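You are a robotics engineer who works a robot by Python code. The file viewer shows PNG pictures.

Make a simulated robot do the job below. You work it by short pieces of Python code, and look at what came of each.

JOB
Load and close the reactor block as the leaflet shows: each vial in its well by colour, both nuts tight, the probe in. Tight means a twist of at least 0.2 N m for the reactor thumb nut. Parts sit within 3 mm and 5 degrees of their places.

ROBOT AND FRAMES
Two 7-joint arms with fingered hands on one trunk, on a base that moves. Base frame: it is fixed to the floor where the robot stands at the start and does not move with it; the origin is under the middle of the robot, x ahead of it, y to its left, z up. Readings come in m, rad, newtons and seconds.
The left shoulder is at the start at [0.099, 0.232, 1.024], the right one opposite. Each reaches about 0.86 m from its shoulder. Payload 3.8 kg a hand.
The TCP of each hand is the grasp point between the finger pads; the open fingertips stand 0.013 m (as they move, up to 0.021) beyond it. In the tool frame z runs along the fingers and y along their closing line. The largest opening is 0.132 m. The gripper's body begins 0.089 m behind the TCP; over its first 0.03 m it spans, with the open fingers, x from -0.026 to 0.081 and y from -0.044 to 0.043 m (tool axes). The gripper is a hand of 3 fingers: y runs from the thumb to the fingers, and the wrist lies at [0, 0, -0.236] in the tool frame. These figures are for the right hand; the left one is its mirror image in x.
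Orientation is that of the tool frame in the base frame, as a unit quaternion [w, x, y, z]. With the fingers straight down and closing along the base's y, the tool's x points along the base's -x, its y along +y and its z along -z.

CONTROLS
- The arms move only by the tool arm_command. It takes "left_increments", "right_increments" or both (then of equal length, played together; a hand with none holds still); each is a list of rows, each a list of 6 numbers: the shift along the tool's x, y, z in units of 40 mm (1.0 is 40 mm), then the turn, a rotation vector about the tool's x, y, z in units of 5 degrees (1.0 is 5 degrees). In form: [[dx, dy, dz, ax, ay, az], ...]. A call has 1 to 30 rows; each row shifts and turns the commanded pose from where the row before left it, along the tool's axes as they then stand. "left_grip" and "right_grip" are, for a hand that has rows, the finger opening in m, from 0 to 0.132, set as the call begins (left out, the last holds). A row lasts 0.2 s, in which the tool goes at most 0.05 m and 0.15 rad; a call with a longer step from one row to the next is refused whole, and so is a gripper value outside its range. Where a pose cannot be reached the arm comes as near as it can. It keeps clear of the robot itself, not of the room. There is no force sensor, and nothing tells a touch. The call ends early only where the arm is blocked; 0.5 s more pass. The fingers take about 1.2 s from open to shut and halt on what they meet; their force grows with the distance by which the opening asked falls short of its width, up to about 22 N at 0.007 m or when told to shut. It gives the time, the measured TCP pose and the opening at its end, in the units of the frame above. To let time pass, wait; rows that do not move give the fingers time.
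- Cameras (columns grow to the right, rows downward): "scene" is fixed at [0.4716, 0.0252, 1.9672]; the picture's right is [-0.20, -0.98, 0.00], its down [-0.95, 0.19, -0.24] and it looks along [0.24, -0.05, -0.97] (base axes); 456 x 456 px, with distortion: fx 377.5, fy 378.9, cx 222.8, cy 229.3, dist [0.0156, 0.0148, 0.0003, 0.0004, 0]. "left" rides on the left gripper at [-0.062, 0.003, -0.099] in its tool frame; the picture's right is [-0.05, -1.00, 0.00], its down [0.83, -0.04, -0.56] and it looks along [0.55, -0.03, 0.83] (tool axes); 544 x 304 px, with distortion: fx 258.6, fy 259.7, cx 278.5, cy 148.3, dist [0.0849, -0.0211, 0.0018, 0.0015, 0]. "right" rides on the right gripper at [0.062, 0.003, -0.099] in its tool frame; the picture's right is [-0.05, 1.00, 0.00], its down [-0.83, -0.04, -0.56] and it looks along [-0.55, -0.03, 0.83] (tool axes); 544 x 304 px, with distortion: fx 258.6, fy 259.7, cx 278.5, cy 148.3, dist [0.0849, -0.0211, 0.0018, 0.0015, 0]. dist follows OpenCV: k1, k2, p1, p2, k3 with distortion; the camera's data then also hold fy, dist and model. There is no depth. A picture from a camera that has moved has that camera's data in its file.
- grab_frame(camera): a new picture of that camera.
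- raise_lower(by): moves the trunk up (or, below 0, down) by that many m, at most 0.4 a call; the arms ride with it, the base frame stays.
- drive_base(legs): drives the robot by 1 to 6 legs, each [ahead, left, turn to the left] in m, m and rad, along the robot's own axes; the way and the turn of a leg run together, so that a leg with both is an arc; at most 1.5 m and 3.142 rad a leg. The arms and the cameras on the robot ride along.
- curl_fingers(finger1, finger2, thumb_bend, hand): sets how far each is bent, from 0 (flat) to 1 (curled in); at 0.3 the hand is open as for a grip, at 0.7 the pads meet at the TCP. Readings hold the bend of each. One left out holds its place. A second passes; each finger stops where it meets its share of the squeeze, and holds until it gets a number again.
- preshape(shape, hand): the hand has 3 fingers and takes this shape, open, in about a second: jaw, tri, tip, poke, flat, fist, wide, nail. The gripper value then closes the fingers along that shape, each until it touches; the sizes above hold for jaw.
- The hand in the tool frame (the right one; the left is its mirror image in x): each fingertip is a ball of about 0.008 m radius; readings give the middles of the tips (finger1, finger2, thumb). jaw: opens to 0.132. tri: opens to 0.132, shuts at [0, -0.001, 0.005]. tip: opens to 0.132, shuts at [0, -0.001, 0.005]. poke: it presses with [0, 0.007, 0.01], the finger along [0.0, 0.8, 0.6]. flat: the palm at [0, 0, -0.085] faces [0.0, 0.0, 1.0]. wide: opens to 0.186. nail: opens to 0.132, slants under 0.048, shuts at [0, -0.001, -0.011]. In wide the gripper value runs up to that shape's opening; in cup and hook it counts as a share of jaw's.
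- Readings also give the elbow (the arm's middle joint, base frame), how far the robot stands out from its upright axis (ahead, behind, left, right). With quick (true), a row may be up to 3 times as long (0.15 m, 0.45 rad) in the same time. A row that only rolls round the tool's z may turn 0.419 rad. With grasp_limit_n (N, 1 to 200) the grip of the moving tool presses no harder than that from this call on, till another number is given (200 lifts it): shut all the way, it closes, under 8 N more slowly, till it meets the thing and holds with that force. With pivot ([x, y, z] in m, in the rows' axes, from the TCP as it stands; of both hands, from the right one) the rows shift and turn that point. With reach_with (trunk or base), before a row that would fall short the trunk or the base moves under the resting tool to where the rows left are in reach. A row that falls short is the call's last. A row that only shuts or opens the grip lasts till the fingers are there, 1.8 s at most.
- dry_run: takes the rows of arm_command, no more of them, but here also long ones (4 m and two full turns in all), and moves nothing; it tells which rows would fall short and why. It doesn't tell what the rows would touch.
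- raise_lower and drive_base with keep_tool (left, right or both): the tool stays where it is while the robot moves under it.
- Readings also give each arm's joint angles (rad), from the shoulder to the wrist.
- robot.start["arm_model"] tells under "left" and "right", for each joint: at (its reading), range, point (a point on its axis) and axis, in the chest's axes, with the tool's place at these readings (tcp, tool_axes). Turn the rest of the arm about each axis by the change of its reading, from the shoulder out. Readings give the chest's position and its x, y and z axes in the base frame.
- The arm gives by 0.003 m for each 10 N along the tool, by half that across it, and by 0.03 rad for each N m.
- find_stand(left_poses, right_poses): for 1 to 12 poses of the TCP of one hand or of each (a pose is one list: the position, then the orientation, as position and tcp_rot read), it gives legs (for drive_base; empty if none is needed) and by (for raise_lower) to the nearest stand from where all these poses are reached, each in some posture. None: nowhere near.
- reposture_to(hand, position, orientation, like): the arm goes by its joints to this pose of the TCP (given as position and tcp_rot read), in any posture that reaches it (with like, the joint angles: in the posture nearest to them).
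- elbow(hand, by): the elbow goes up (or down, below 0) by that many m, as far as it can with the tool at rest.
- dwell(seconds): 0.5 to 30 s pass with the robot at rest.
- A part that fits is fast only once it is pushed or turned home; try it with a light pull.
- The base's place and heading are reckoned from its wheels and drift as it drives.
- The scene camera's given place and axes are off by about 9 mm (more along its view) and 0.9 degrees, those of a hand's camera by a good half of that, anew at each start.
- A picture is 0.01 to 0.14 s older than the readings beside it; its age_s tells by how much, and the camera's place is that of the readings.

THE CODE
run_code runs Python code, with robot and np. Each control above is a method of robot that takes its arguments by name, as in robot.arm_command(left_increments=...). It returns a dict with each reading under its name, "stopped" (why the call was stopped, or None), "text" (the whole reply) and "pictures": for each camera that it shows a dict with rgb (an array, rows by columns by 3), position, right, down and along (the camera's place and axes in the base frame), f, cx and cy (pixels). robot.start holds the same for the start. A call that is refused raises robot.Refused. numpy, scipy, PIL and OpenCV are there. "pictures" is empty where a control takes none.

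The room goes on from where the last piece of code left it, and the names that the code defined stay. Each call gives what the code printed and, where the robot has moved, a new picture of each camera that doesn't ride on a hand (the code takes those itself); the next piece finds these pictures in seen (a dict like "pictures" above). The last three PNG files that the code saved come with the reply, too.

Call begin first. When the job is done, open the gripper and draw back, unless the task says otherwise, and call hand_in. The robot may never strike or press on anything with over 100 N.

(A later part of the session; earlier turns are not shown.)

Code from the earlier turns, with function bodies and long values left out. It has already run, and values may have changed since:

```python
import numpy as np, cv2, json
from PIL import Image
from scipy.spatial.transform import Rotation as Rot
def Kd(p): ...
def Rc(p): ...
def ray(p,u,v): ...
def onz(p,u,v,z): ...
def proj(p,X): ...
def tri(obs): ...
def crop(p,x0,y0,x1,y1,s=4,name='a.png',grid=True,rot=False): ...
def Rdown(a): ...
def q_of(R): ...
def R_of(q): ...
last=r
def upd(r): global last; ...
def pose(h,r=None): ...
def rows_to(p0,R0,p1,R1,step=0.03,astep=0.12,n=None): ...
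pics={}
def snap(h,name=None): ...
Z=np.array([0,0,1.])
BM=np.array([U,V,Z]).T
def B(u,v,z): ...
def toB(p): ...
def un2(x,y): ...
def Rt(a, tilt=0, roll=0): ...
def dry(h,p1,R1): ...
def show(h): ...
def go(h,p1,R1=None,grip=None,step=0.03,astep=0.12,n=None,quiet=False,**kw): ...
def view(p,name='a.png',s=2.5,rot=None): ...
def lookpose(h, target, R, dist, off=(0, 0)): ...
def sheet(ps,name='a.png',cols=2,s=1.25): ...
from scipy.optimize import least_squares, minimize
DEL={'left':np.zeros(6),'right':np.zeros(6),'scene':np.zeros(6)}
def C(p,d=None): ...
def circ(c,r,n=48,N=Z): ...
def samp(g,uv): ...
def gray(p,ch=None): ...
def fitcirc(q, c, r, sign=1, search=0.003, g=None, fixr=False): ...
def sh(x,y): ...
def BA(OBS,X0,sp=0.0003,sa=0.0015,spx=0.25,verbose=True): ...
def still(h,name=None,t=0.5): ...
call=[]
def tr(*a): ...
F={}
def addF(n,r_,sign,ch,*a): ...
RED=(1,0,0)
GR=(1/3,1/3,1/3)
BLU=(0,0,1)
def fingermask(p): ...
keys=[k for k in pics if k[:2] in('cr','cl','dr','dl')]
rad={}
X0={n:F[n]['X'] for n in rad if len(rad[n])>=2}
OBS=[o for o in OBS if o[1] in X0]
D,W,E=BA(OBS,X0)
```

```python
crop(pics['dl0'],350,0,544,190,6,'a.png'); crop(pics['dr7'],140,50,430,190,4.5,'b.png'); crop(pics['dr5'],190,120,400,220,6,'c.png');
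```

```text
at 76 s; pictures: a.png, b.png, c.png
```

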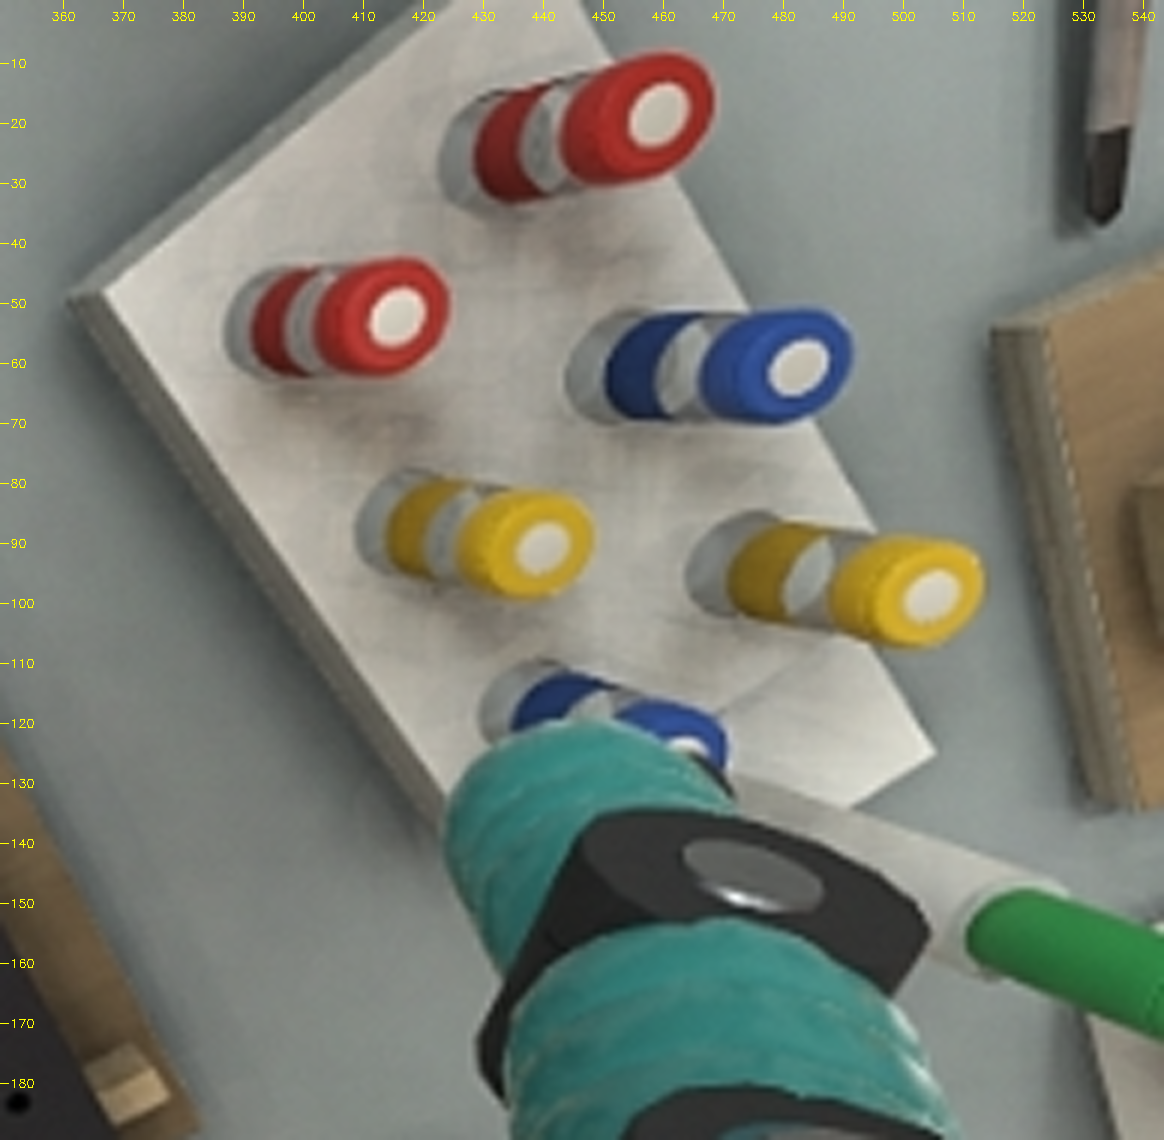

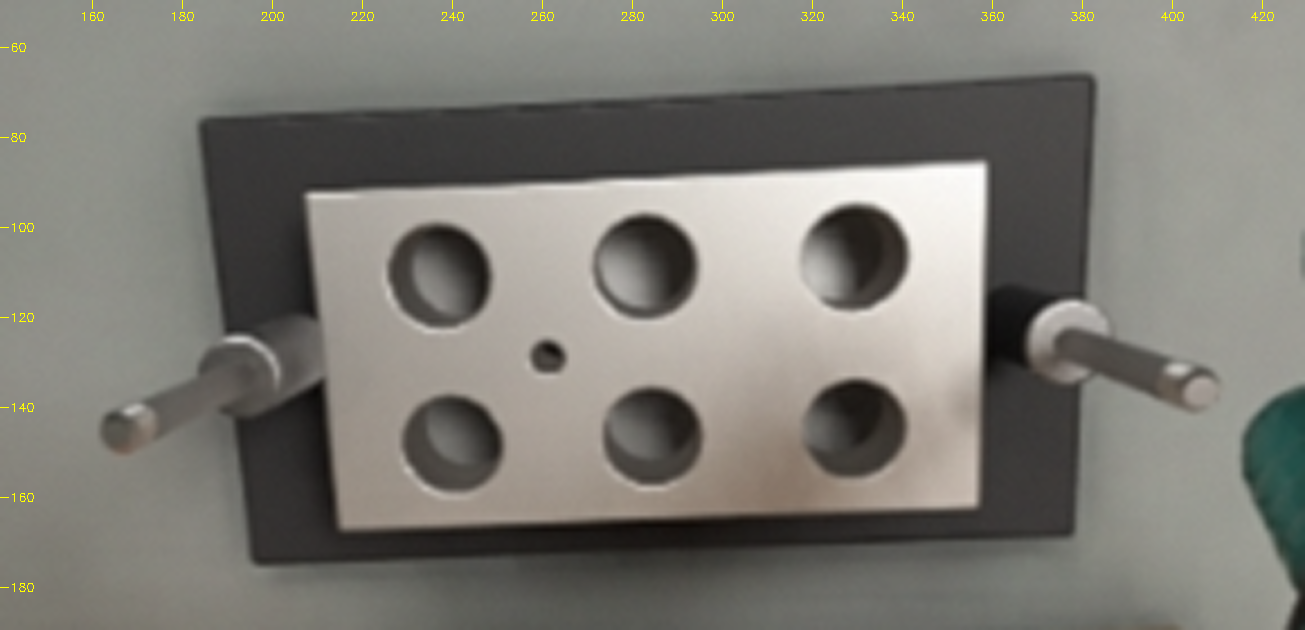

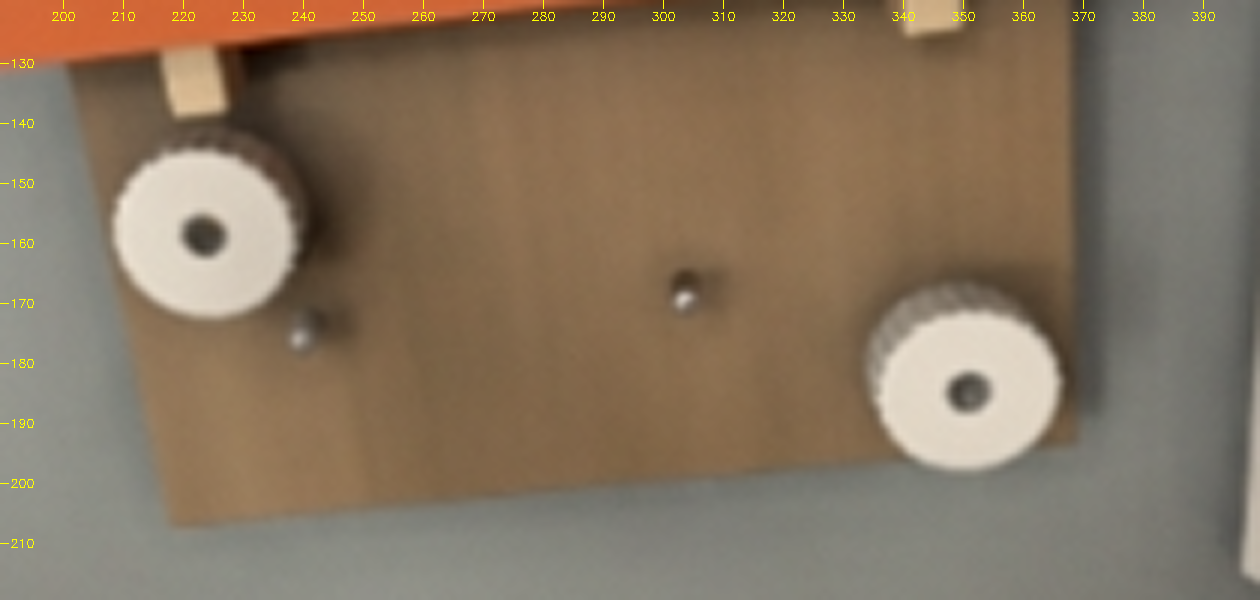

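```python
def Cq(k): return C(pics[k],DEL[pics[k]['h']]+E.get(k,0))
def tp(*a):
    X,e=tri([(Cq(k),x,y) for k,x,y in a]); return X,e
def trs(n,*a):
    X,e=tri([(Cq(k),*sh(x,y)) for k,x,y in a]); print(n,toB(X),e); return X
trs('studL top',('dr7',1187,1309),('cl3',915,578),('cl1',1045,32),('cl6',485,1310),('cl2',261,481))
trs('studR top',('dr7',888,1323),('cl3',1154,588),('cl1',1034,285),('cl6',239,1340),('dl1',873,111))
trs('colL',('dr7',1152,1296),('cl3',933,543),('cl1',1041,55),('cl6',457,1292))
trs('colR',('dr7',921,1306),('cl3',1132,553),('cl1',1031,246),('cl6',264,1312),('dl1',905,109))
trs('base FL',('dr7',1158,1223),('cl1',981,42),('cl6',463,1221),('cl0',296,23))
trs('base BR',('dr7',925,1358),('cl1',1083,259),('cl6',266,1355),('cl3',1150,476))
trs('rack c',('dl0',459,60),('dl2',341,490),('dl3',963,633),('dl5',929,908))
trs('rack c2',('dl2',323,391),('dl3',946,550),('dl5',1009,858),('dl4',266,931))
trs('probe top',('dl3',1164,579),('dl4',472,1011),('dl5',1070,1096))
trs('board',('dr5',953,1018),('dr0',267,84),('dl1',929,329),('dr1',800,122))
trs('leaflet',('dl2',568,479),('dl3',1179,622),('dl0',544,245))
def overlay(q,circs,box,s=8,name='a.png',pts=()):
    x0,y0,x1,y1=box; c=crop(q,x0,y0,x1,y1,s,None)
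    for cc in circs:
        uv=proj(q,circ(cc[0],cc[1],36,cc[2] if len(cc)>2 else Z))
        for a,b in uv: cv2.circle(c,(int(round((a-x0+.5)*s)),int(round((b-y0+.5)*s))),1,(0,255,0),-1)
    for X in pts:
        a,b=proj(q,X)[0]; cv2.drawMarker(c,(int(round((a-x0+.5)*s)),int(round((b-y0+.5)*s))),(255,0,255),0,10,1)
    if name: Image.fromarray(c).save(name)
    return c
cs=[]
for n in ('VR1','VR2','VB1','VY1'): cs+=[(W[n],0.0083),(W[n]-Z*0.038,0.009)]
overlay(Cq('dl0'),cs,(380,0,500,110),10,'a.png');
```

```text
studL top [ 0.8232 -0.2057  0.9502] [array([-0.6,  0.4]), array([-0.8, -0.7]), array([-0. ,  0.1]), array([-0.4,  0.2]), array([-0.9,  0.9])]
studR top [ 0.8231 -0.3457  0.9507] [array([-0.1, -0.4]), array([-0.5, -0.7]), array([-0.6,  0.1]), array([-0.1,  1. ]), array([-0.6, -0.1])]
colL [ 0.8234 -0.2056  0.904 ] [array([-0.8,  0.8]), array([0.8, 0.1]), array([-0.4, -1. ]), array([ 0.6, -0.2])]
colR [ 0.8219 -0.3446  0.9015] [array([ 2.9, -1.3]), array([-3.3, -1.2]), array([-1.1,  5.5]), array([-1.6,  1.7]), array([ 1. , -1.7])]
base FL [ 0.7794 -0.1911  0.8702] [array([0.2, 0.6]), array([-0.2, -0.6]), array([-0.6, -0.3]), array([-0. ,  0.2])]
base BR [ 0.868  -0.3609  0.867 ] [array([0.3, 0.6]), array([-0.9, -0.5]), array([-0.7,  0.3]), array([-0.1, -0.2])]
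rack c [ 0.8719 -0.1198  0.885 ] [array([0.3, 0.7]), array([-0.2,  0.1]), array([0. , 0.2]), array([ 0.1, -0.6])]
rack c2 [ 0.853  -0.0421  0.8724] [array([-0.9,  1.3]), array([ 0.9, -1.4]), array([ 1.1, -1.7]), array([1.1, 1.9])]
probe top [ 1.0175 -0.0455  0.9691] [array([0.5, 1.4]), array([-0.4, -0.1]), array([ 1.1, -0.5])]
board [ 0.9151 -0.5043  0.8718] [array([-0.2, -0.8]), array([-0.3,  0.6]), array([-0.5, -0.3]), array([-0.6,  0.4])]
leaflet [ 1.0787 -0.1032  0.8737] [array([ 1.4, -1. ]), array([-0.2,  0.7]), array([-0.7, -0.6])]
at 76 s; pictures: a.png
```

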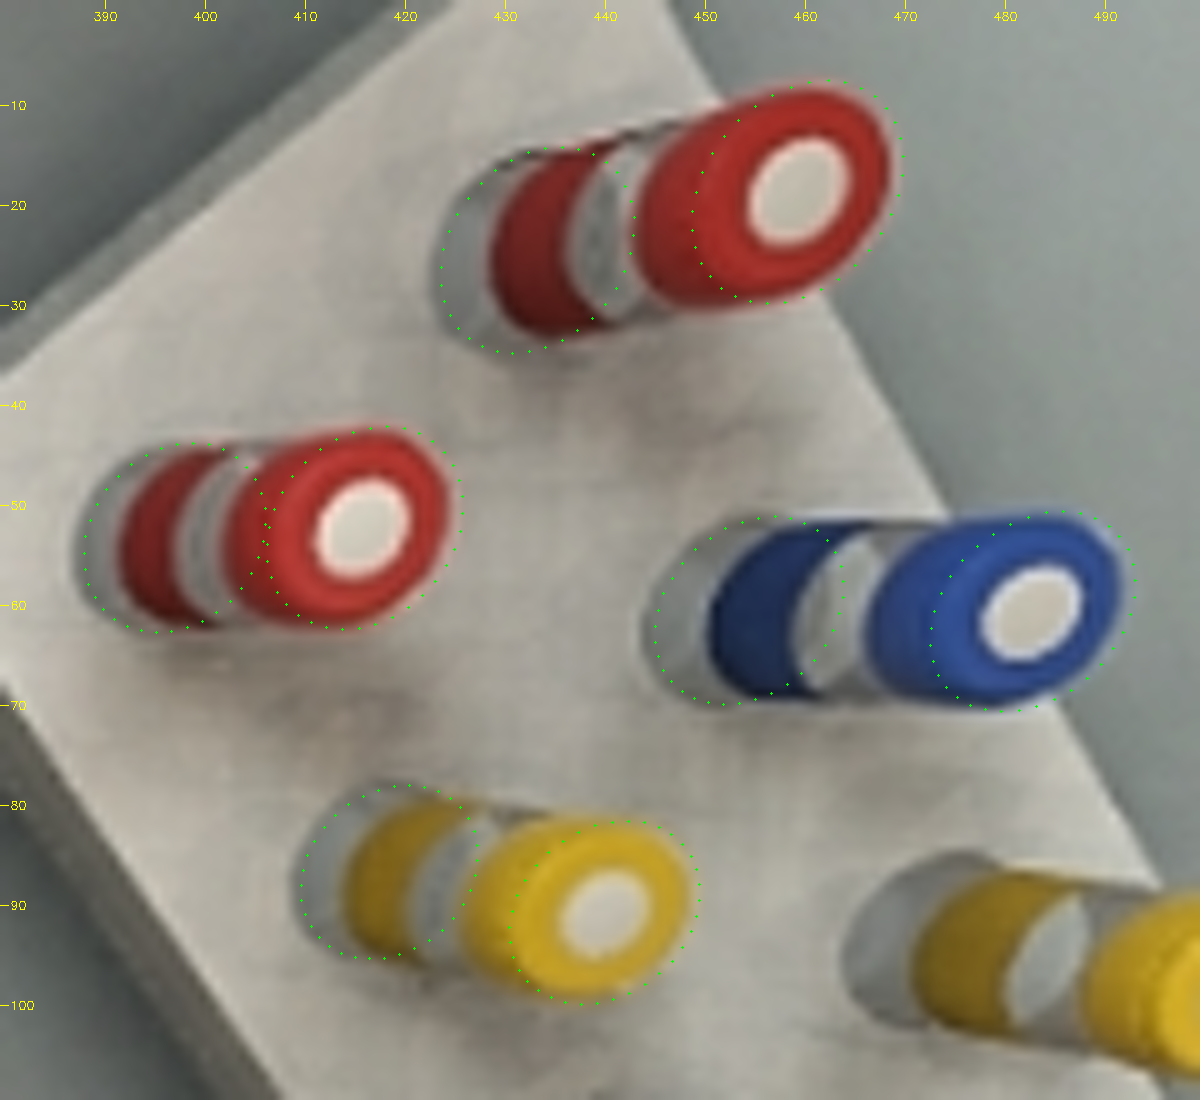

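```python
go('right',B(0.83,-0.42,1.05),Rt(200,0))
r=upd(robot.raise_lower(by=0.07,keep_tool='both')); print(r['text'])
print(toB(r['chest position']))
```

```text
right at [ 0.8309 -0.4192  1.05  ] err mm [0.9 0.8 0. ] deg [ 0.08  0.14 -0.08] w 0.1316
t: 80.4
left_position: [0.8542, 0.2187, 1.0578]
left_tcp_rot: [-0.034, 0.917, -0.387, -0.086]
left_grip_width: 0.1317
left_shape: jaw
left_bend: [0.3, 0.3, 0.3]
left_fingertips: [[-0.0118, 0.0737, 0.0052], [0.0112, 0.0743, 0.0045], [0.0005, -0.0751, 0.0038]]
left_joint angles: [2.779, 1.525, -1.927, 1.932, -1.045, 1.808, 1.447]
left_elbow: [0.6361, 0.3533, 1.2582]
right_position: [0.8951, -0.2546, 1.05]
right_tcp_rot: [-0.001, -0.267, 0.964, -0.002]
right_grip_width: 0.1316
right_shape: jaw
right_bend: [0.3, 0.3, 0.3]
right_fingertips: [[0.0114, 0.0734, 0.0049], [-0.0115, 0.0737, 0.005], [0.0, -0.075, 0.0037]]
right_joint angles: [2.323, 1.37, -1.19, 2.164, 2.155, -1.738, -0.532]
right_elbow: [0.8731, -0.5473, 1.2223]
trunk travel left (down, up): [-0.381, 0.101]
robot x, y, heading: [0.5064, -0.155, 0.188]
stands out: [0.489, 0.28, 0.553, 0.516]
chest position: [0.5465, -0.1477, 1.0798]
chest axes: [[0.881, 0.1682, -0.4422], [-0.1875, 0.9823, 0.0], [0.4344, 0.0829, 0.8969]]
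[ 0.5088 -0.2483  1.0798]
at 80 s; pictures: scene
```

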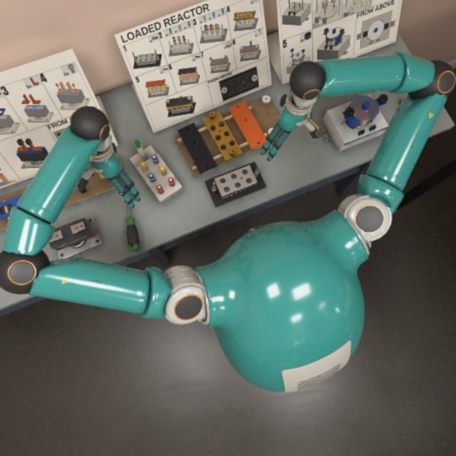

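```python
def safego(h,p,R,**kw):
    t=dry(h,p,R).split('\n')[0]
    if 'every row' not in t: print('NOT REACHABLE',t); return None
    return go(h,p,R,**kw)
R=Rt(270,-35); p=lookpose('right',B(0.83,-0.16,1.08),R,0.25); print(toB(p))
safego('right',p,R)
safego('left',B(0.83,-0.16,1.05),Rt(270))
ims=[]
for shp in ('jaw','tri','tip','nail'):
    r=upd(robot.preshape(shape=shp,hand='left'))
    r=upd(robot.arm_command(left_increments=[[0]*6]*2,left_grip=0.016))
    print(shp,r['left_grip_width'],r['left_fingertips'],r['left_bend'])
    ims+= [snap('right'),snap('left')]
for q in ims: q['rgb']=q['rgb'][::-1,::-1]
sheet(ims)
```

```text
[ 0.826  -0.2852  1.1251]
right at [ 0.8266 -0.2876  1.126 ] err mm [ 0.6 -2.3  0.9] deg [-0.01 -0.15 -0.44] w 0.1316
left at [ 0.8277 -0.1619  1.0498] err mm [-2.3 -1.9 -0.2] deg [0.23 0.1  0.17] w 0.1317
jaw 0.0145 [[-0.0115, 0.0144, 0.0047], [0.0118, 0.0148, 0.0047], [-0.0008, -0.0168, 0.0037]] [0.66, 0.66, 0.66]
tri 0.0174 [[-0.0121, 0.0153, 0.0048], [0.012, 0.014, 0.005], [0.0006, -0.017, 0.0028]] [0.66, 0.66, 0.65]
tip 0.0162 [[-0.0122, 0.0149, 0.0045], [0.0125, 0.015, 0.0049], [0.0003, -0.0157, 0.0035]] [0.66, 0.66, 0.65]
nail 0.0153 [[-0.0121, 0.0147, -0.0112], [0.0126, 0.0146, -0.0108], [0.0, -0.0167, -0.0121]] [0.71, 0.71, 0.55]
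at 100 s; pictures: scene, a.png
```

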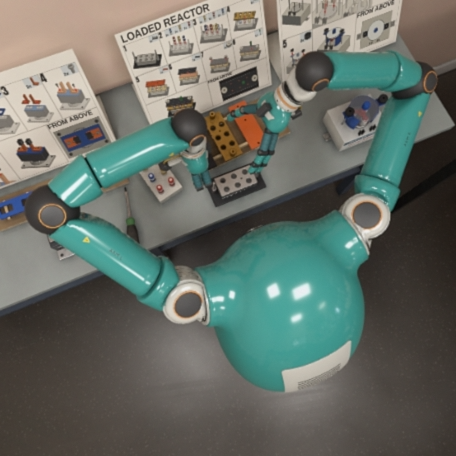

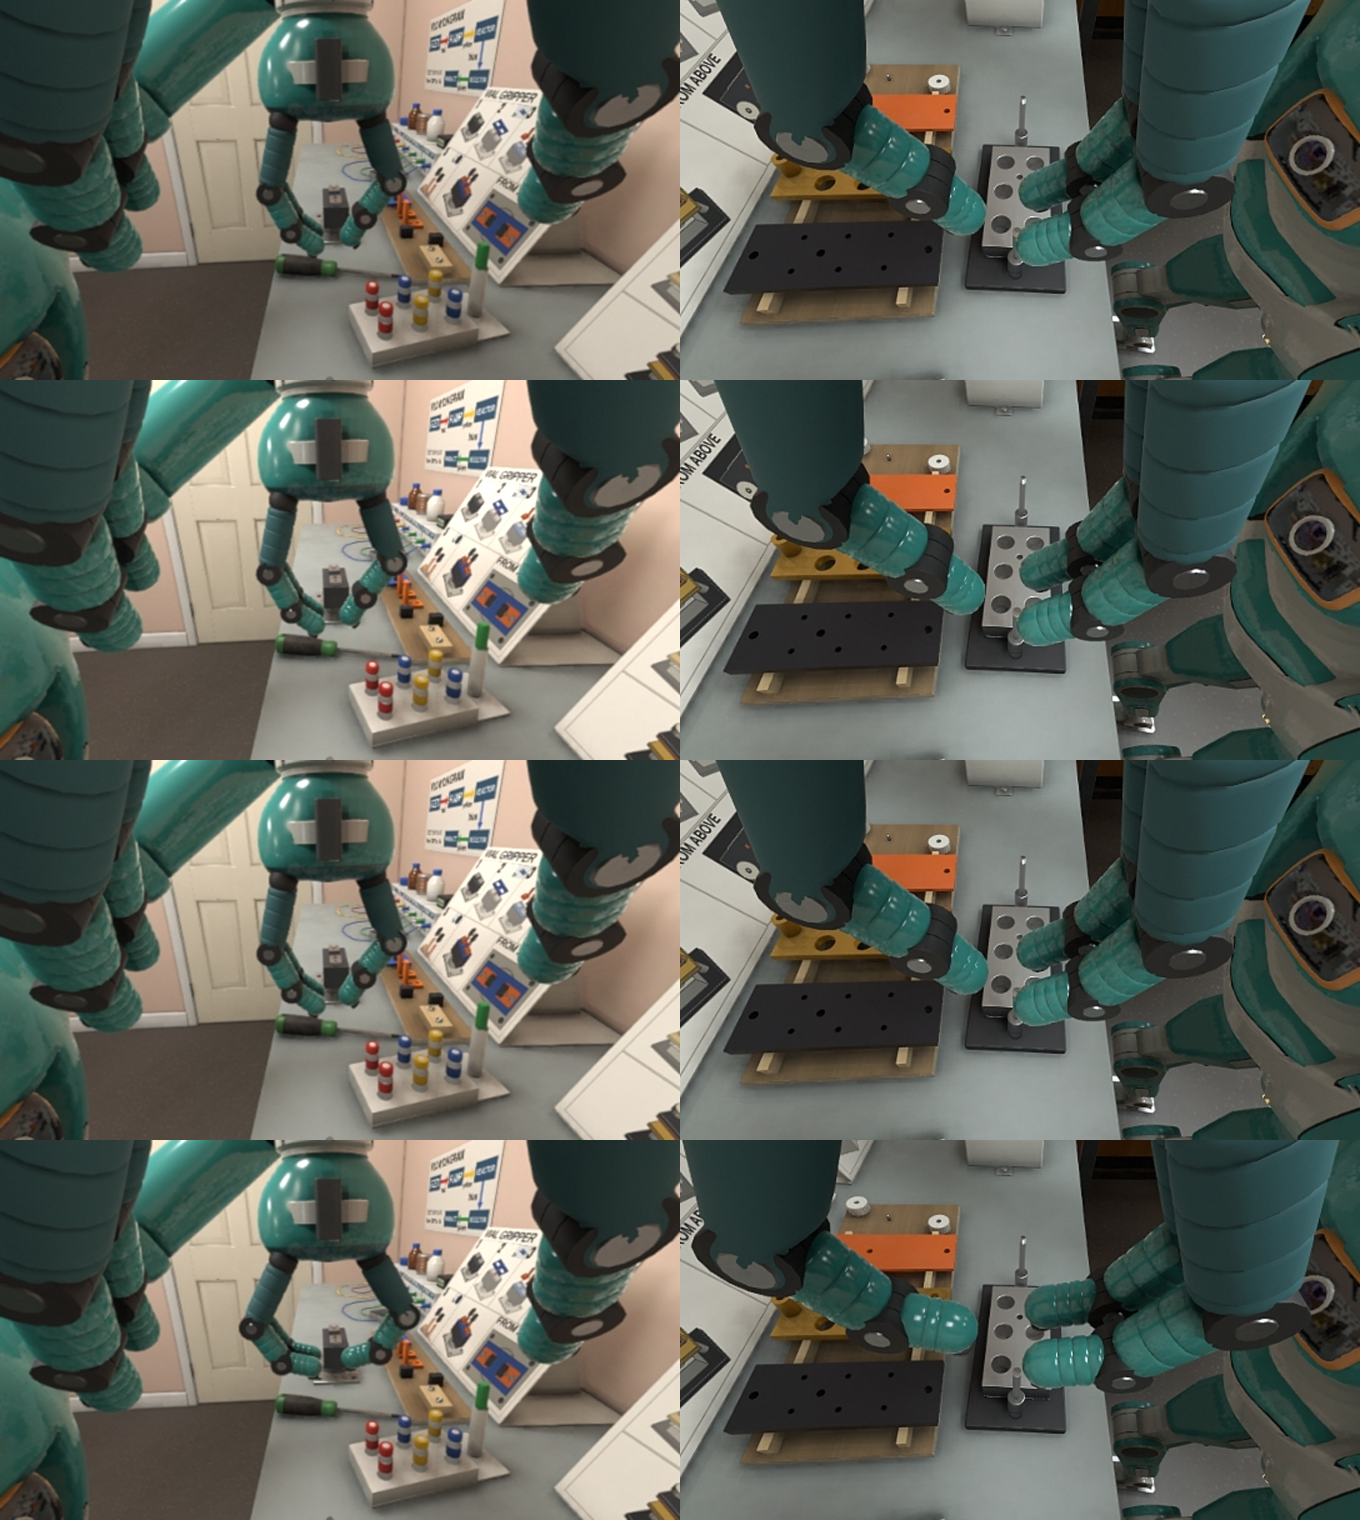

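```python
def fine(h,p,R,tol=0.0004,atol=0.25,it=4,quiet=False):
    for i in range(it):
        p0,R0=pose(h)
        if np.linalg.norm(p0-p)<tol and np.degrees(Rot.from_matrix(R.T@R0).magnitude())<atol: break
        r=go(h,p,R,quiet=True)
        if r.get('stopped'): break
    p0,R0=pose(h)
    if not quiet: print(h,'fine',i,toB(p0),'err',np.round(toB(p0-p)*1e3,1),np.round(np.degrees(Rot.from_matrix(R.T@R0).as_rotvec()),2))
def grip(h,w,n=2,**kw):
    r=upd(robot.arm_command(**{h+'_increments':[[0]*6]*n,h+'_grip':w},**kw))
    print('grip',r[h+'_grip_width'],r[h+'_fingertips']); return r
upd(robot.preshape(shape='jaw',hand='left')); grip('left',0.028)
R=Rt(270,-15); p=lookpose('right',B(0.89,-0.096,0.93),R,0.24); print(toB(p))
R=Rt(238); tgt=W['VR1']-R@np.array([0,0.002,0])
safego('left',tgt+Z*0.08,R)
safego('left',tgt+Z*0.025,R); fine('left',tgt+Z*0.025,R)
a=still('left','v1');view(a,'a.png',2,rot=True)
overlay(C(a),[(W[n],0.008) for n in W if n[0]=='V'],(170,30,390,220),5,'b.png');
```

```text
grip 0.0282 [[-0.012, 0.021, 0.005], [0.0122, 0.022, 0.0048], [0.0002, -0.0232, 0.0037]]
[ 0.8863 -0.1908  1.0086]
left at [ 0.8913 -0.0974  1.0057] err mm [-0.3 -0.6 -0.1] deg [-0.03 -0.16  0.33] w 0.0283
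left at [ 0.8918 -0.0952  0.9508] err mm [0.1 1.6 0. ] deg [-0.13  0.19 -0.24] w 0.0283
left fine 3 [ 0.8914 -0.0976  0.9511] err [-0.2 -0.8  0.3] [ 0.15  0.38 -0.02]
at 109 s; pictures: scene, a.png, b.png
```

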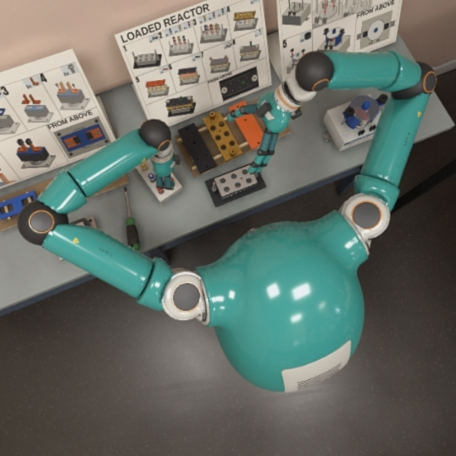

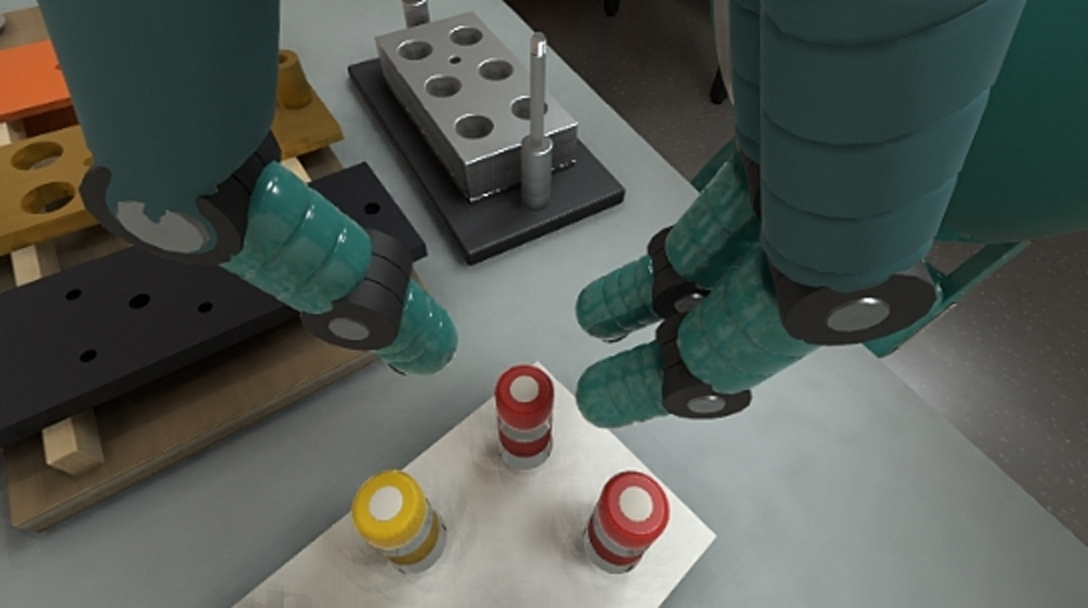

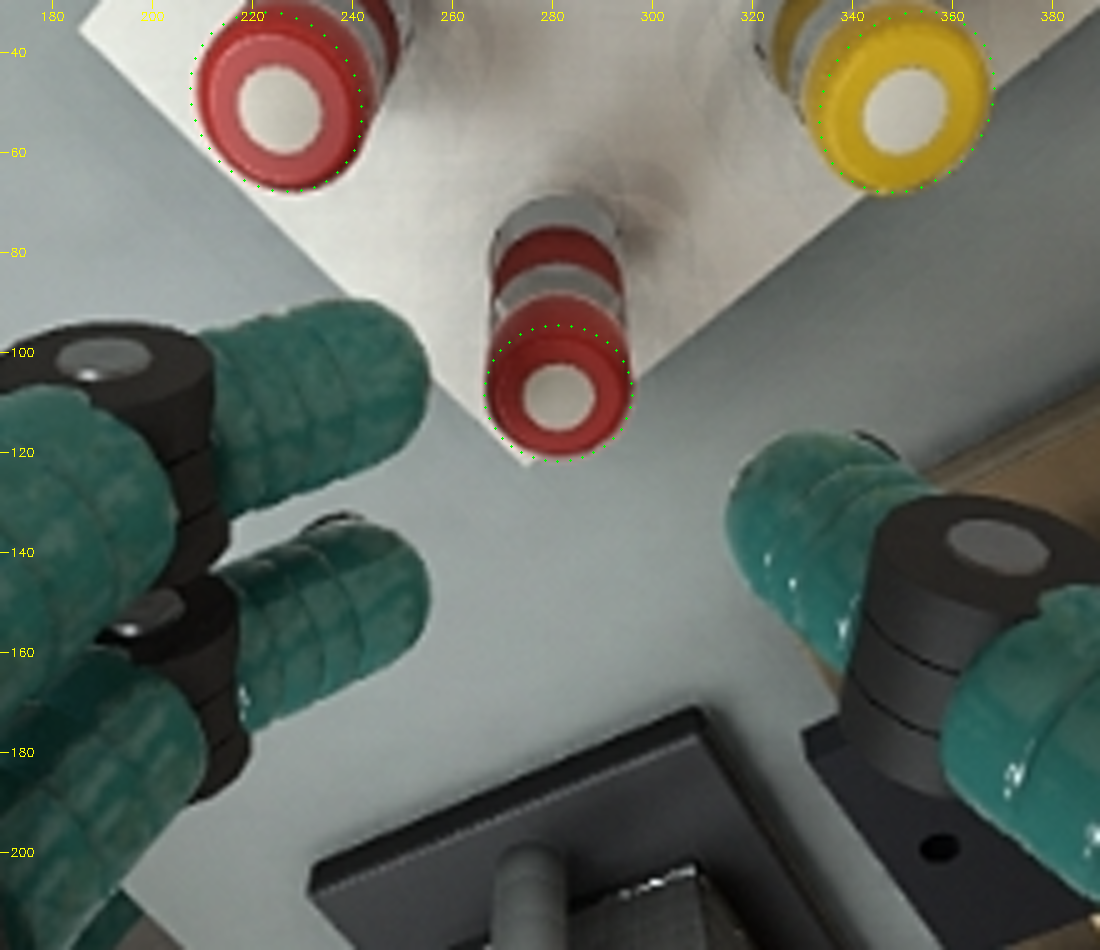

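```python
def rel(h,d,rv=(0,0,0),n=1,**kw):
    # shift d (bench axes, m) and turn rv (bench axes, deg) relative to the commanded pose
    p,R=pose(h); dt=R.T@BM@np.array(d,float); rt=R.T@BM@np.array(rv,float)
    rows=[];Q=Rot.from_rotvec(np.radians(rt)/n).as_matrix();A=np.eye(3)
    for i in range(n):
        rows.append([float(x) for x in np.r_[A.T@dt/n/0.04,rt/n/5]]);A=A@Q
    return upd(robot.arm_command(**{h+'_increments':rows},**kw))
def obsv():
    q=C(snap('left')); c,r_,s_=fitcirc(q,W['VR1'],0.004,-1,0.002,gray(q,BLU)); return np.round(toB(c-W['VR1'])*1e3,2)
p0,R0=pose('left')
for d in [(0,0,0),(0,0,0),(0,.0005,0),(0,.0005,0),(0,.0005,0),(0,.0005,0),(0,-.0005,0),(0,-.0005,0),(0,-.0005,0),(0,-.0005,0),(.0005,0,0),(.0005,0,0),(.0005,0,0),(-.0005,0,0),(-.0005,0,0),(-.0005,0,0),(0,0,0),(0,0,0)]:
    r=rel('left',d); p,R=pose('left')
    print(d,np.round(toB(p-p0)*1e3,1),np.round(np.degrees(Rot.from_matrix(R0.T@R).as_rotvec()),2),obsv(),r['t'])
```

```text
(0, 0, 0) [0. 0. 0.] [0. 0. 0.] [-0.07 -0.32  0.  ] 109.0
(0, 0, 0) [0. 0. 0.] [0. 0. 0.] [-0.09 -0.36  0.  ] 109.3
(0, 0.0005, 0) [-0.  -0.1  0. ] [0. 0. 0.] [-0.08 -0.34  0.  ] 109.6
(0, 0.0005, 0) [0.6 1.8 0.2] [0. 0. 0.] [-0.2  1.2  0. ] 110.0
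(0, 0.0005, 0) [0.6 1.9 0.1] [0. 0. 0.] [-0.41  0.79  0.  ] 110.3
(0, 0.0005, 0) [0.4 2.6 0.2] [0. 0. 0.] [-0.69  1.07  0.  ] 110.7
(0, -0.0005, 0) [0.4 2.6 0.1] [0. 0. 0.] [-0.9  0.7  0. ] 111.0
(0, -0.0005, 0) [ 0.5  0.6 -0.6] [0. 0. 0.] [-0.33  0.86  0.  ] 111.4
(0, -0.0005, 0) [0.4 1.1 0.5] [0. 0. 0.] [-0.94  0.14  0.  ] 111.9
(0, -0.0005, 0) [0.4 1.1 0.6] [0. 0. 0.] [-0.76  0.74  0.  ] 112.2
(0.0005, 0, 0) [0.5 1.1 0.6] [0. 0. 0.] [-0.8   0.68  0.  ] 112.5
(0.0005, 0, 0) [1.3 2.4 0.6] [0. 0. 0.] [-0.24  0.01  0.  ] 113.2
(0.0005, 0, 0) [1.4 2.6 0.6] [0. 0. 0.] [-0.48 -0.67  0.  ] 113.4
(-0.0005, 0, 0) [1.4 2.6 0.6] [0. 0. 0.] [-0.47 -0.6   0.  ] 113.7
(-0.0005, 0, 0) [ 0.1 -0.3  0.1] [0. 0. 0.] [-0.2   0.13  0.  ] 114.2
(-0.0005, 0, 0) [ 0.1 -0.4  0.2] [0. 0. 0.] [-0.02  0.59  0.  ] 114.5
(0, 0, 0) [ 0.1 -0.5  0.2] [0. 0. 0.] [-0.05  0.51  0.  ] 114.8
(0, 0, 0) [ 0.1 -0.4  0.2] [0. 0. 0.] [-0.07  0.51  0.  ] 115.1
at 115 s; pictures: scene
```

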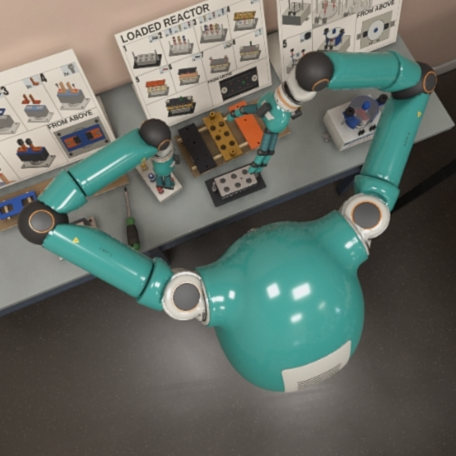

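```python
q0=C(still('left'))
def obsv():
    q=dict(q0); p=still('left'); q['rgb']=p['rgb']; c,r_,s_=fitcirc(q,W['VR1'],0.004,-1,0.004,gray(q,BLU)); return -toB(c-W['VR1'])*1e3,toB(C(p)['position']-q0['position'])*1e3
o0=obsv()[0];p0,R0=pose('left');cum=np.zeros(3)
for d in [(0,0,0),(0,.0005,0),(0,.0005,0),(0,.0005,0),(0,.0005,0),(0,-.0005,0),(0,-.0005,0),(0,-.0005,0),(0,-.0005,0),(.0005,0,0),(.0005,0,0),(.0005,0,0),(-.0005,0,0),(-.0005,0,0),(-.0005,0,0),(0,0,0)]:
    r=rel('left',d); cum+=d; o,cp=obsv(); p,R=pose('left')
    print(cum*1e3,'read',np.round(toB(p-p0)*1e3,1),'cam',np.round(cp,1),'true',np.round(o-o0,2))
```

```text
[0. 0. 0.] read [0. 0. 0.] cam [-0. -0. -0.] true [-0.  0.  0.]
[0.  0.5 0. ] read [-0.3  0.9  0.2] cam [-0.5  0.1 -0.6] true [-0.94  0.41  0.  ]
[0. 1. 0.] read [ 0.1  2.5 -0.9] cam [-1.5  1.2 -0.6] true [-0.5   1.41  0.  ]
[0.  1.5 0. ] read [ 0.1  2.5 -0.9] cam [-1.5  1.2 -0.6] true [-0.55  1.41  0.  ]
[0. 2. 0.] read [ 0.7  2.9 -0.3] cam [-0.6  2.2 -0.9] true [-0.12  2.37  0.  ]
[0.  1.5 0. ] read [ 0.6  2.8 -0.3] cam [-0.6  2.1 -0.9] true [-0.16  2.34  0.  ]
[0. 1. 0.] read [-0.1  0.9 -0.7] cam [-1.3  0.6  0.2] true [-0.58  1.33  0.  ]
[0.  0.5 0. ] read [-0.1  1.  -0.7] cam [-1.3  0.6  0.2] true [-0.55  1.4   0.  ]
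[0. 0. 0.] read [-1.3  1.1 -0.8] cam [-0.6 -1.1  0.1] true [-0.94  0.44  0.  ]
[0.5 0.  0. ] read [-0.2  0.9 -1.2] cam [-0.3  0.1  0.5] true [-0.29  0.59  0.  ]
[1. 0. 0.] read [-0.2  0.9 -1.2] cam [-0.3  0.1  0.5] true [-0.27  0.58  0.  ]
[1.5 0.  0. ] read [ 1.1  1.2 -0.3] cam [ 1.4 -0.3 -1.7] true [0.66 0.22 0.  ]
[1. 0. 0.] read [ 1.   1.1 -0.2] cam [ 1.4 -0.3 -1.7] true [0.65 0.2  0.  ]
[0.5 0.  0. ] read [-0.1  2.4 -1.8] cam [-0.8 -1.1 -0.8] true [-0.08  1.01  0.  ]
[0. 0. 0.] read [-0.1  2.4 -1.8] cam [-0.8 -1.1 -0.8] true [-0.05  1.01  0.  ]
[0. 0. 0.] read [-0.1  2.4 -1.8] cam [-0.8 -1.1 -0.8] true [-0.06  1.    0.  ]
at 131 s; pictures: scene
```

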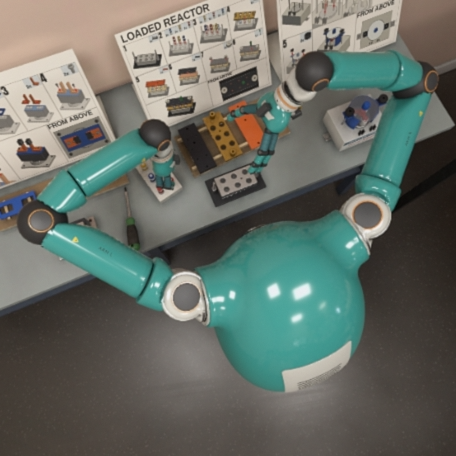

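```python
MNT={}
for h in('left','right'):
    ps=[p for k,p in pics.items() if p['h']==h and k[:2] in('cr','cl','dr','dl','le')]
    t=np.array([p['tR'].T@(np.array(p['position'])-p['tp']) for p in ps]); Rs=Rot.from_matrix([p['tR'].T@Rc(p) for p in ps]); Rm=Rs.mean()
    print(h,len(ps),t.mean(0)*1e3,t.std(0)*1e3,(Rm.inv()*Rs).as_rotvec().std(0)*1e3); print(Rm.as_matrix().T)
    MNT[h]=(t.mean(0),Rm.as_matrix())
def mount(h):
    t,R=MNT[h]; d=DEL[h]; return t+R@d[:3],R@Rot.from_rotvec(d[3:]).as_matrix()
def toolof(q):
    t,R=mount(q['h']); Rw=Rc(q)@R.T; return q['position']-Rw@t,Rw
def camat(p,tp_,tR):
    t,R=mount(p['h']); q=dict(p); q['position']=tp_+tR@t; q['right'],q['down'],q['along']=(tR@R).T; return q
CMD={h:pose(h) for h in('left','right')}
def blend(a,b,g):
    return a[0]+g*(b[0]-a[0]),a[1]@Rot.from_rotvec(g*Rot.from_matrix(a[1].T@b[1]).as_rotvec()).as_matrix()
def mv(h,p1=None,R1=None,grip=None,step=0.03,astep=0.12,n=None,g=0.25,quiet=False,check=None,pad=0,**kw):
    p0,R0=CMD[h]; p1=p0.copy() if p1 is None else np.array(p1,float); R1=R0 if R1 is None else R1
    rows=rows_to(p0,R0,p1,R1,step,astep,n)+[[0.]*6]*pad
    if check is None: check=np.linalg.norm(p1-p0)>0.04 or Rot.from_matrix(R0.T@R1).magnitude()>0.3
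    if check:
        t=robot.dry_run(**{h+'_increments':rows if len(rows)<=30 else rows_to(p0,R0,p1,R1,n=30)})['text'].split('\n')[0]
        if 'every row' not in t: raise RuntimeError(t)
    while rows:
        k=dict(kw); k[h+'_increments']=rows[:30]; rows=rows[30:]
        if grip is not None: k[h+'_grip']=grip
        r=upd(robot.arm_command(**k))
        if r.get('stopped'): break
    p,R=pose(h); e=toB(p-p1)*1e3; ea=np.degrees(Rot.from_matrix(R@R1.T).as_rotvec())@BM
    bad=bool(r.get('stopped'))
    CMD[h]=(p,R) if bad else blend((p1,R1),(p,R),g)
    if not quiet or bad: print(h,'at',toB(p),'err',np.round(e,1),'deg',np.round(ea,2),'w',last[h+'_grip_width'])
    if bad: raise RuntimeError(r['text'])
    return e,ea
def shot(h,name=None,t=0.5):
    p=still(h,None,t); q=C(p)
    a=blend(toolof(q),pose(h),0.5); q=camat(p,*a)
    if name: pics[name]=q
    return q
def locate(q,names,search=0.0018,verbose=True,sp=0.0006,sa=0.002,minsc=8):
    m=fingermask(q); o=[];gs={}
    for n in names:
        f_=F[n];X=W[n]
        if q['along']@(X-q['position'])<0.04: continue
        uv=proj(q,circ(X,f_['r']*1.15,12))
        if uv.min()<2 or uv[:,0].max()>541 or uv[:,1].max()>301: continue
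        if m[uv[:,1].astype(int),uv[:,0].astype(int)].mean()>0.3: continue
        if f_['ch'] not in gs: gs[f_['ch']]=gray(q,f_['ch'])
        c,r_,s_=fitcirc(q,X,f_['r'],f_['sign'],search,gs[f_['ch']])
        if s_>minsc and abs(r_-f_['r'])<0.0005: o.append((n,proj(q,c)[0]))
    if not o: print('no features'); return q
    f=lambda d: np.r_[((proj(C(q,d),[W[n] for n,_ in o])-np.array([u for _,u in o]))/0.25).ravel(),d[:3]/sp,d[3:]/sa]
    res=least_squares(f,np.zeros(6),x_scale=1e-3,loss='soft_l1',f_scale=1.5)
    if verbose: print('locate',q['h'],[n for n,_ in o],'rms',round(float(np.sqrt(np.mean(res.fun[:-6]**2))*0.25),2),'d',np.round(res.x*1e3,1))
    return C(q,res.x)
for n in rad:
    if n in F: F[n]['r']=float(np.median(rad[n]))*1e-3
VI=[n for n in W if n[0]=='V']
q=locate(shot('left'),VI); tp_,tR=toolof(q); print(toB(tp_),toB(CMD['left'][0]),np.degrees(Rot.from_matrix(tR.T@CMD['left'][1]).as_rotvec()))
```

```text
left 13 [-62.8688   3.3554 -99.3127] [0.8443 0.9073 0.8264] [1.4014 1.1022 1.7056]
[[-0.0522 -0.9986  0.0002]
 [ 0.8304 -0.0435 -0.5554]
 [ 0.5547 -0.0288  0.8316]]
right 17 [ 62.1852   3.192  -98.4925] [0.9523 1.0497 0.9436] [1.2923 1.3383 1.241 ]
[[-0.0521  0.9986  0.0003]
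 [-0.8306 -0.0432 -0.5552]
 [-0.5544 -0.0292  0.8317]]
locate left ['VR1', 'VR2', 'VY1'] rms 0.07 d [ 0.3  0.1 -0.2 -0.2  0.5  0.1]
[ 0.8916 -0.0971  0.9502] [ 0.8915 -0.0957  0.9495] [ 0.023  -0.0169 -0.0077]
at 131 s; pictures: scene
```

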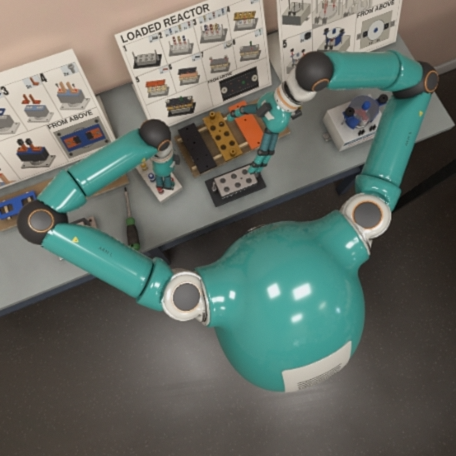

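```python
Rm=np.array([[-0.0522,0.9986,0.0002],[-0.8305,-0.0433,-0.5553],[-0.5545,-0.0290,0.8316]]).T
def orth(R): u_,_,vt=np.linalg.svd(R); return u_@vt
MNT['right']=(np.array([0.0624,0.0032,-0.0989]),orth(Rm))
MNT['left']=(np.array([-0.0624,0.0032,-0.0989]),orth(np.array([[-0.0522,-0.9986,0.0002],[0.8305,-0.0433,-0.5553],[0.5545,-0.0290,0.8316]]).T))
for k in keys:
    p=pics[k]; t,R=MNT[p['h']]
    a=blend((np.array(p['position']),orth(Rc(p))),(p['tp']+p['tR']@t,p['tR']@R),0.5)
    p['position']=a[0]; p['right'],p['down'],p['along']=a[1].T
D,W,E=BA(OBS,W,sp=0.00045,sa=0.0012); DEL.update(D)
q=locate(shot('left'),VI); CMD['left']=toolof(q)
R=Rt(238); tgt=W['VR1']-R@np.array([0,0.002,0])-Z*0.0008
mv('left',tgt,R,step=0.008)
q=locate(shot('left'),VI); print(toB(toolof(q)[0]-tgt)*1e3)
tp_,tR=toolof(q)
def ball(q,c,r):
    v=c-q['position']; return (c,r,v/np.linalg.norm(v))
overlay(q,[(W[n],0.008) for n in VI]+[ball(q,tp_+tR@np.array(t),0.008) for t in last['left_fingertips']],(190,50,370,200),6,'b.png');
```

```text
rms px 0.0823567867536349
left [-2.4749  2.4707 -2.9278 -4.6345 -4.961  -0.0205]
right [  3.6283  -1.6772   2.5394 -14.9159  -4.0259  -5.1102]
sd [0.2997 0.4263 0.8014 1.106  1.0188 1.0928 0.2578 0.4141 0.8106 1.2221 0.9638 1.0569]
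E rms [0.225  0.2204 0.3086 0.4495 0.4278 1.0948]
P [ 0.8229 -0.2934  0.8964] [0.1766 0.1768 0.806 ]
FR [ 0.8079 -0.3114  0.8964] [0.1834 0.1878 0.8086]
FM [ 0.808  -0.2754  0.8962] [0.1801 0.1792 0.8049]
FL [ 0.8081 -0.2394  0.8963] [0.1832 0.1824 0.7981]
BR [ 0.8379 -0.3115  0.8963] [0.1784 0.1802 0.8108]
BM [ 0.838  -0.2755  0.8963] [0.1749 0.1721 0.807 ]
BL [ 0.8381 -0.2394  0.8963] [0.1768 0.1749 0.7983]
On [ 0.9116 -0.3907  0.8905] [0.221  0.2249 0.8336]
Y1 [ 0.9404 -0.3134  0.8947] [0.2146 0.1932 0.8305]
Y2 [ 0.9382 -0.2834  0.8947] [0.2059 0.1868 0.8245]
Yn [ 0.9053 -0.3008  0.9148] [0.1783 0.1709 0.8108]
Op [ 0.9993 -0.3844  0.8908] [0.2936 0.2583 0.8642]
Yp [ 0.993  -0.2944  0.8948] [0.2751 0.222  0.8584]
Y3 [ 0.9762 -0.3108  0.8948] [0.2517 0.2131 0.8491]
Y4 [ 0.9742 -0.2808  0.8947] [0.2454 0.2085 0.8477]
Y5 [ 1.0123 -0.3082  0.8946] [0.302  0.2377 0.8732]
Y6 [ 1.0101 -0.2783  0.8947] [0.2919 0.2339 0.8679]
Of [ 1.0512 -0.3807  0.8909] [0.3701 0.2918 0.8992]
Yf [ 1.0452 -0.2908  0.9147] [0.3656 0.2611 0.91  ]
VR1 [ 0.8898 -0.0956  0.9254] [0.2601 0.2559 0.8862]
VR2 [ 0.8809 -0.0567  0.9253] [0.2829 0.2763 0.896 ]
VY1 [ 0.9325 -0.0857  0.9253] [0.2938 0.2705 0.9175]
VB1 [ 0.9236 -0.0469  0.9255] [0.3082 0.2901 0.919 ]
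VY2 [ 0.9663 -0.0371  0.9256] [0.3491 0.3164 0.9314]
VB2 [ 0.9753 -0.076   0.9256] [0.3764 0.3039 1.0025]
locate left ['VR1', 'VR2', 'VY1'] rms 0.05 d [ 0.2 -0.  -0.2 -0.1  0.3  0. ]
left at [ 0.8904 -0.0968  0.9253] err [-1.1 -0.2  0.7] deg [0.16 0.2  0.08] w 0.0283
locate left ['VR1', 'VR2', 'VY1'] rms 0.08 d [-0.2 -0.1  0.3 -0.2 -0.5  0.5]
[-0.3128 -0.5349  0.3005]
at 133 s; pictures: scene, b.png
```

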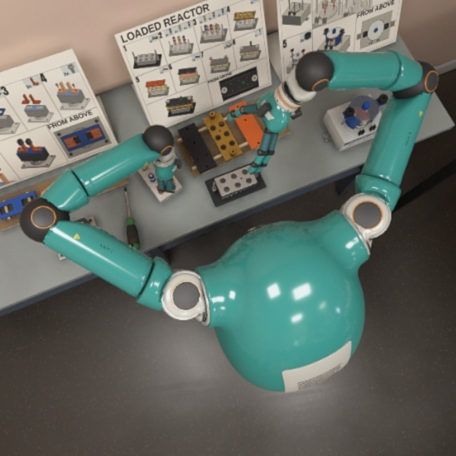

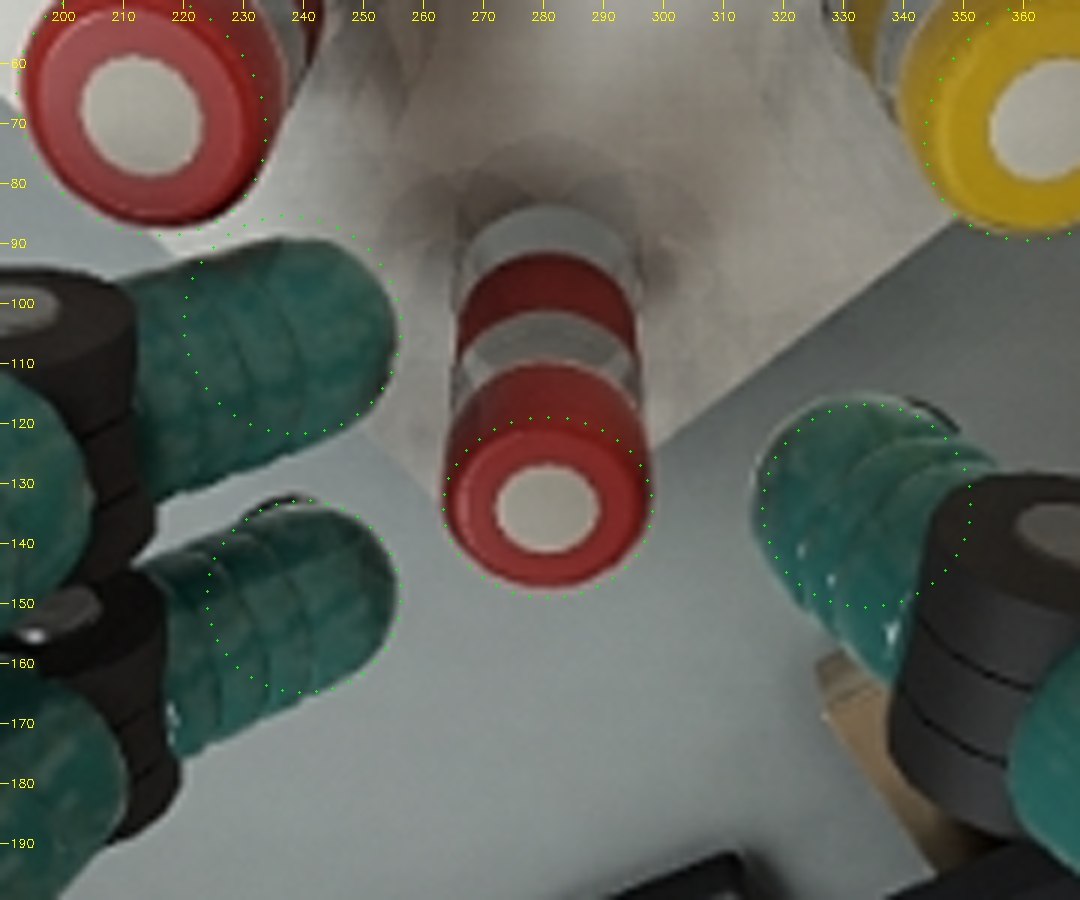

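```python
r=grip('left',0.0,n=3,grasp_limit_n=8); print(r['text'])
q=locate(shot('left'),['VR2','VY1']);tp_,tR=toolof(q)
overlay(q,[(W[n],0.008) for n in VI]+[ball(q,tp_+tR@np.array(t),0.008) for t in last['left_fingertips']],(190,50,370,200),6,'b.png');
```

```text
grip 0.0083 [[-0.0126, 0.012, 0.0046], [0.0116, 0.0117, 0.0049], [0.0005, -0.013, 0.0038]]
t: 135.1
left_position: [0.8927, 0.0733, 0.9253]
left_tcp_rot: [-0.001, -0.566, 0.824, 0.002]
left_grip_width: 0.0083
left_shape: jaw
left_bend: [0.68, 0.68, 0.67]
left_fingertips: [[-0.0126, 0.012, 0.0046], [0.0116, 0.0117, 0.0049], [0.0005, -0.013, 0.0038]]
left_joint angles: [2.295, 1.255, -1.632, 2.129, -1.264, 1.372, 0.745]
left_elbow: [0.7411, 0.3208, 1.2107]
right_position: [0.8665, -0.1253, 1.1267]
right_tcp_rot: [-0.195, 0.735, -0.606, -0.233]
right_grip_width: 0.1316
right_shape: jaw
right_bend: [0.3, 0.3, 0.3]
right_fingertips: [[0.0114, 0.0734, 0.0049], [-0.0115, 0.0737, 0.005], [0.0, -0.075, 0.0037]]
right_joint angles: [2.108, 1.274, -0.82, 2.107, 2.208, -1.339, -1.648]
right_elbow: [0.8954, -0.5306, 1.1926]
left joints allow a turn about the tool's z of: [3.84, -2.269]
trunk travel left (down, up): [-0.381, 0.101]
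robot x, y, heading: [0.5064, -0.155, 0.188]
stands out: [0.477, 0.28, 0.499, 0.514]
chest position: [0.5452, -0.148, 1.082]
chest axes: [[0.8837, 0.1687, -0.4365], [-0.1875, 0.9823, 0.0], [0.4287, 0.0819, 0.8997]]
locate left ['VR2', 'VY1'] rms 0.06 d [-0.2 -0.1  0.3 -0.  -0.5  0.7]
at 136 s; pictures: scene, b.png
```

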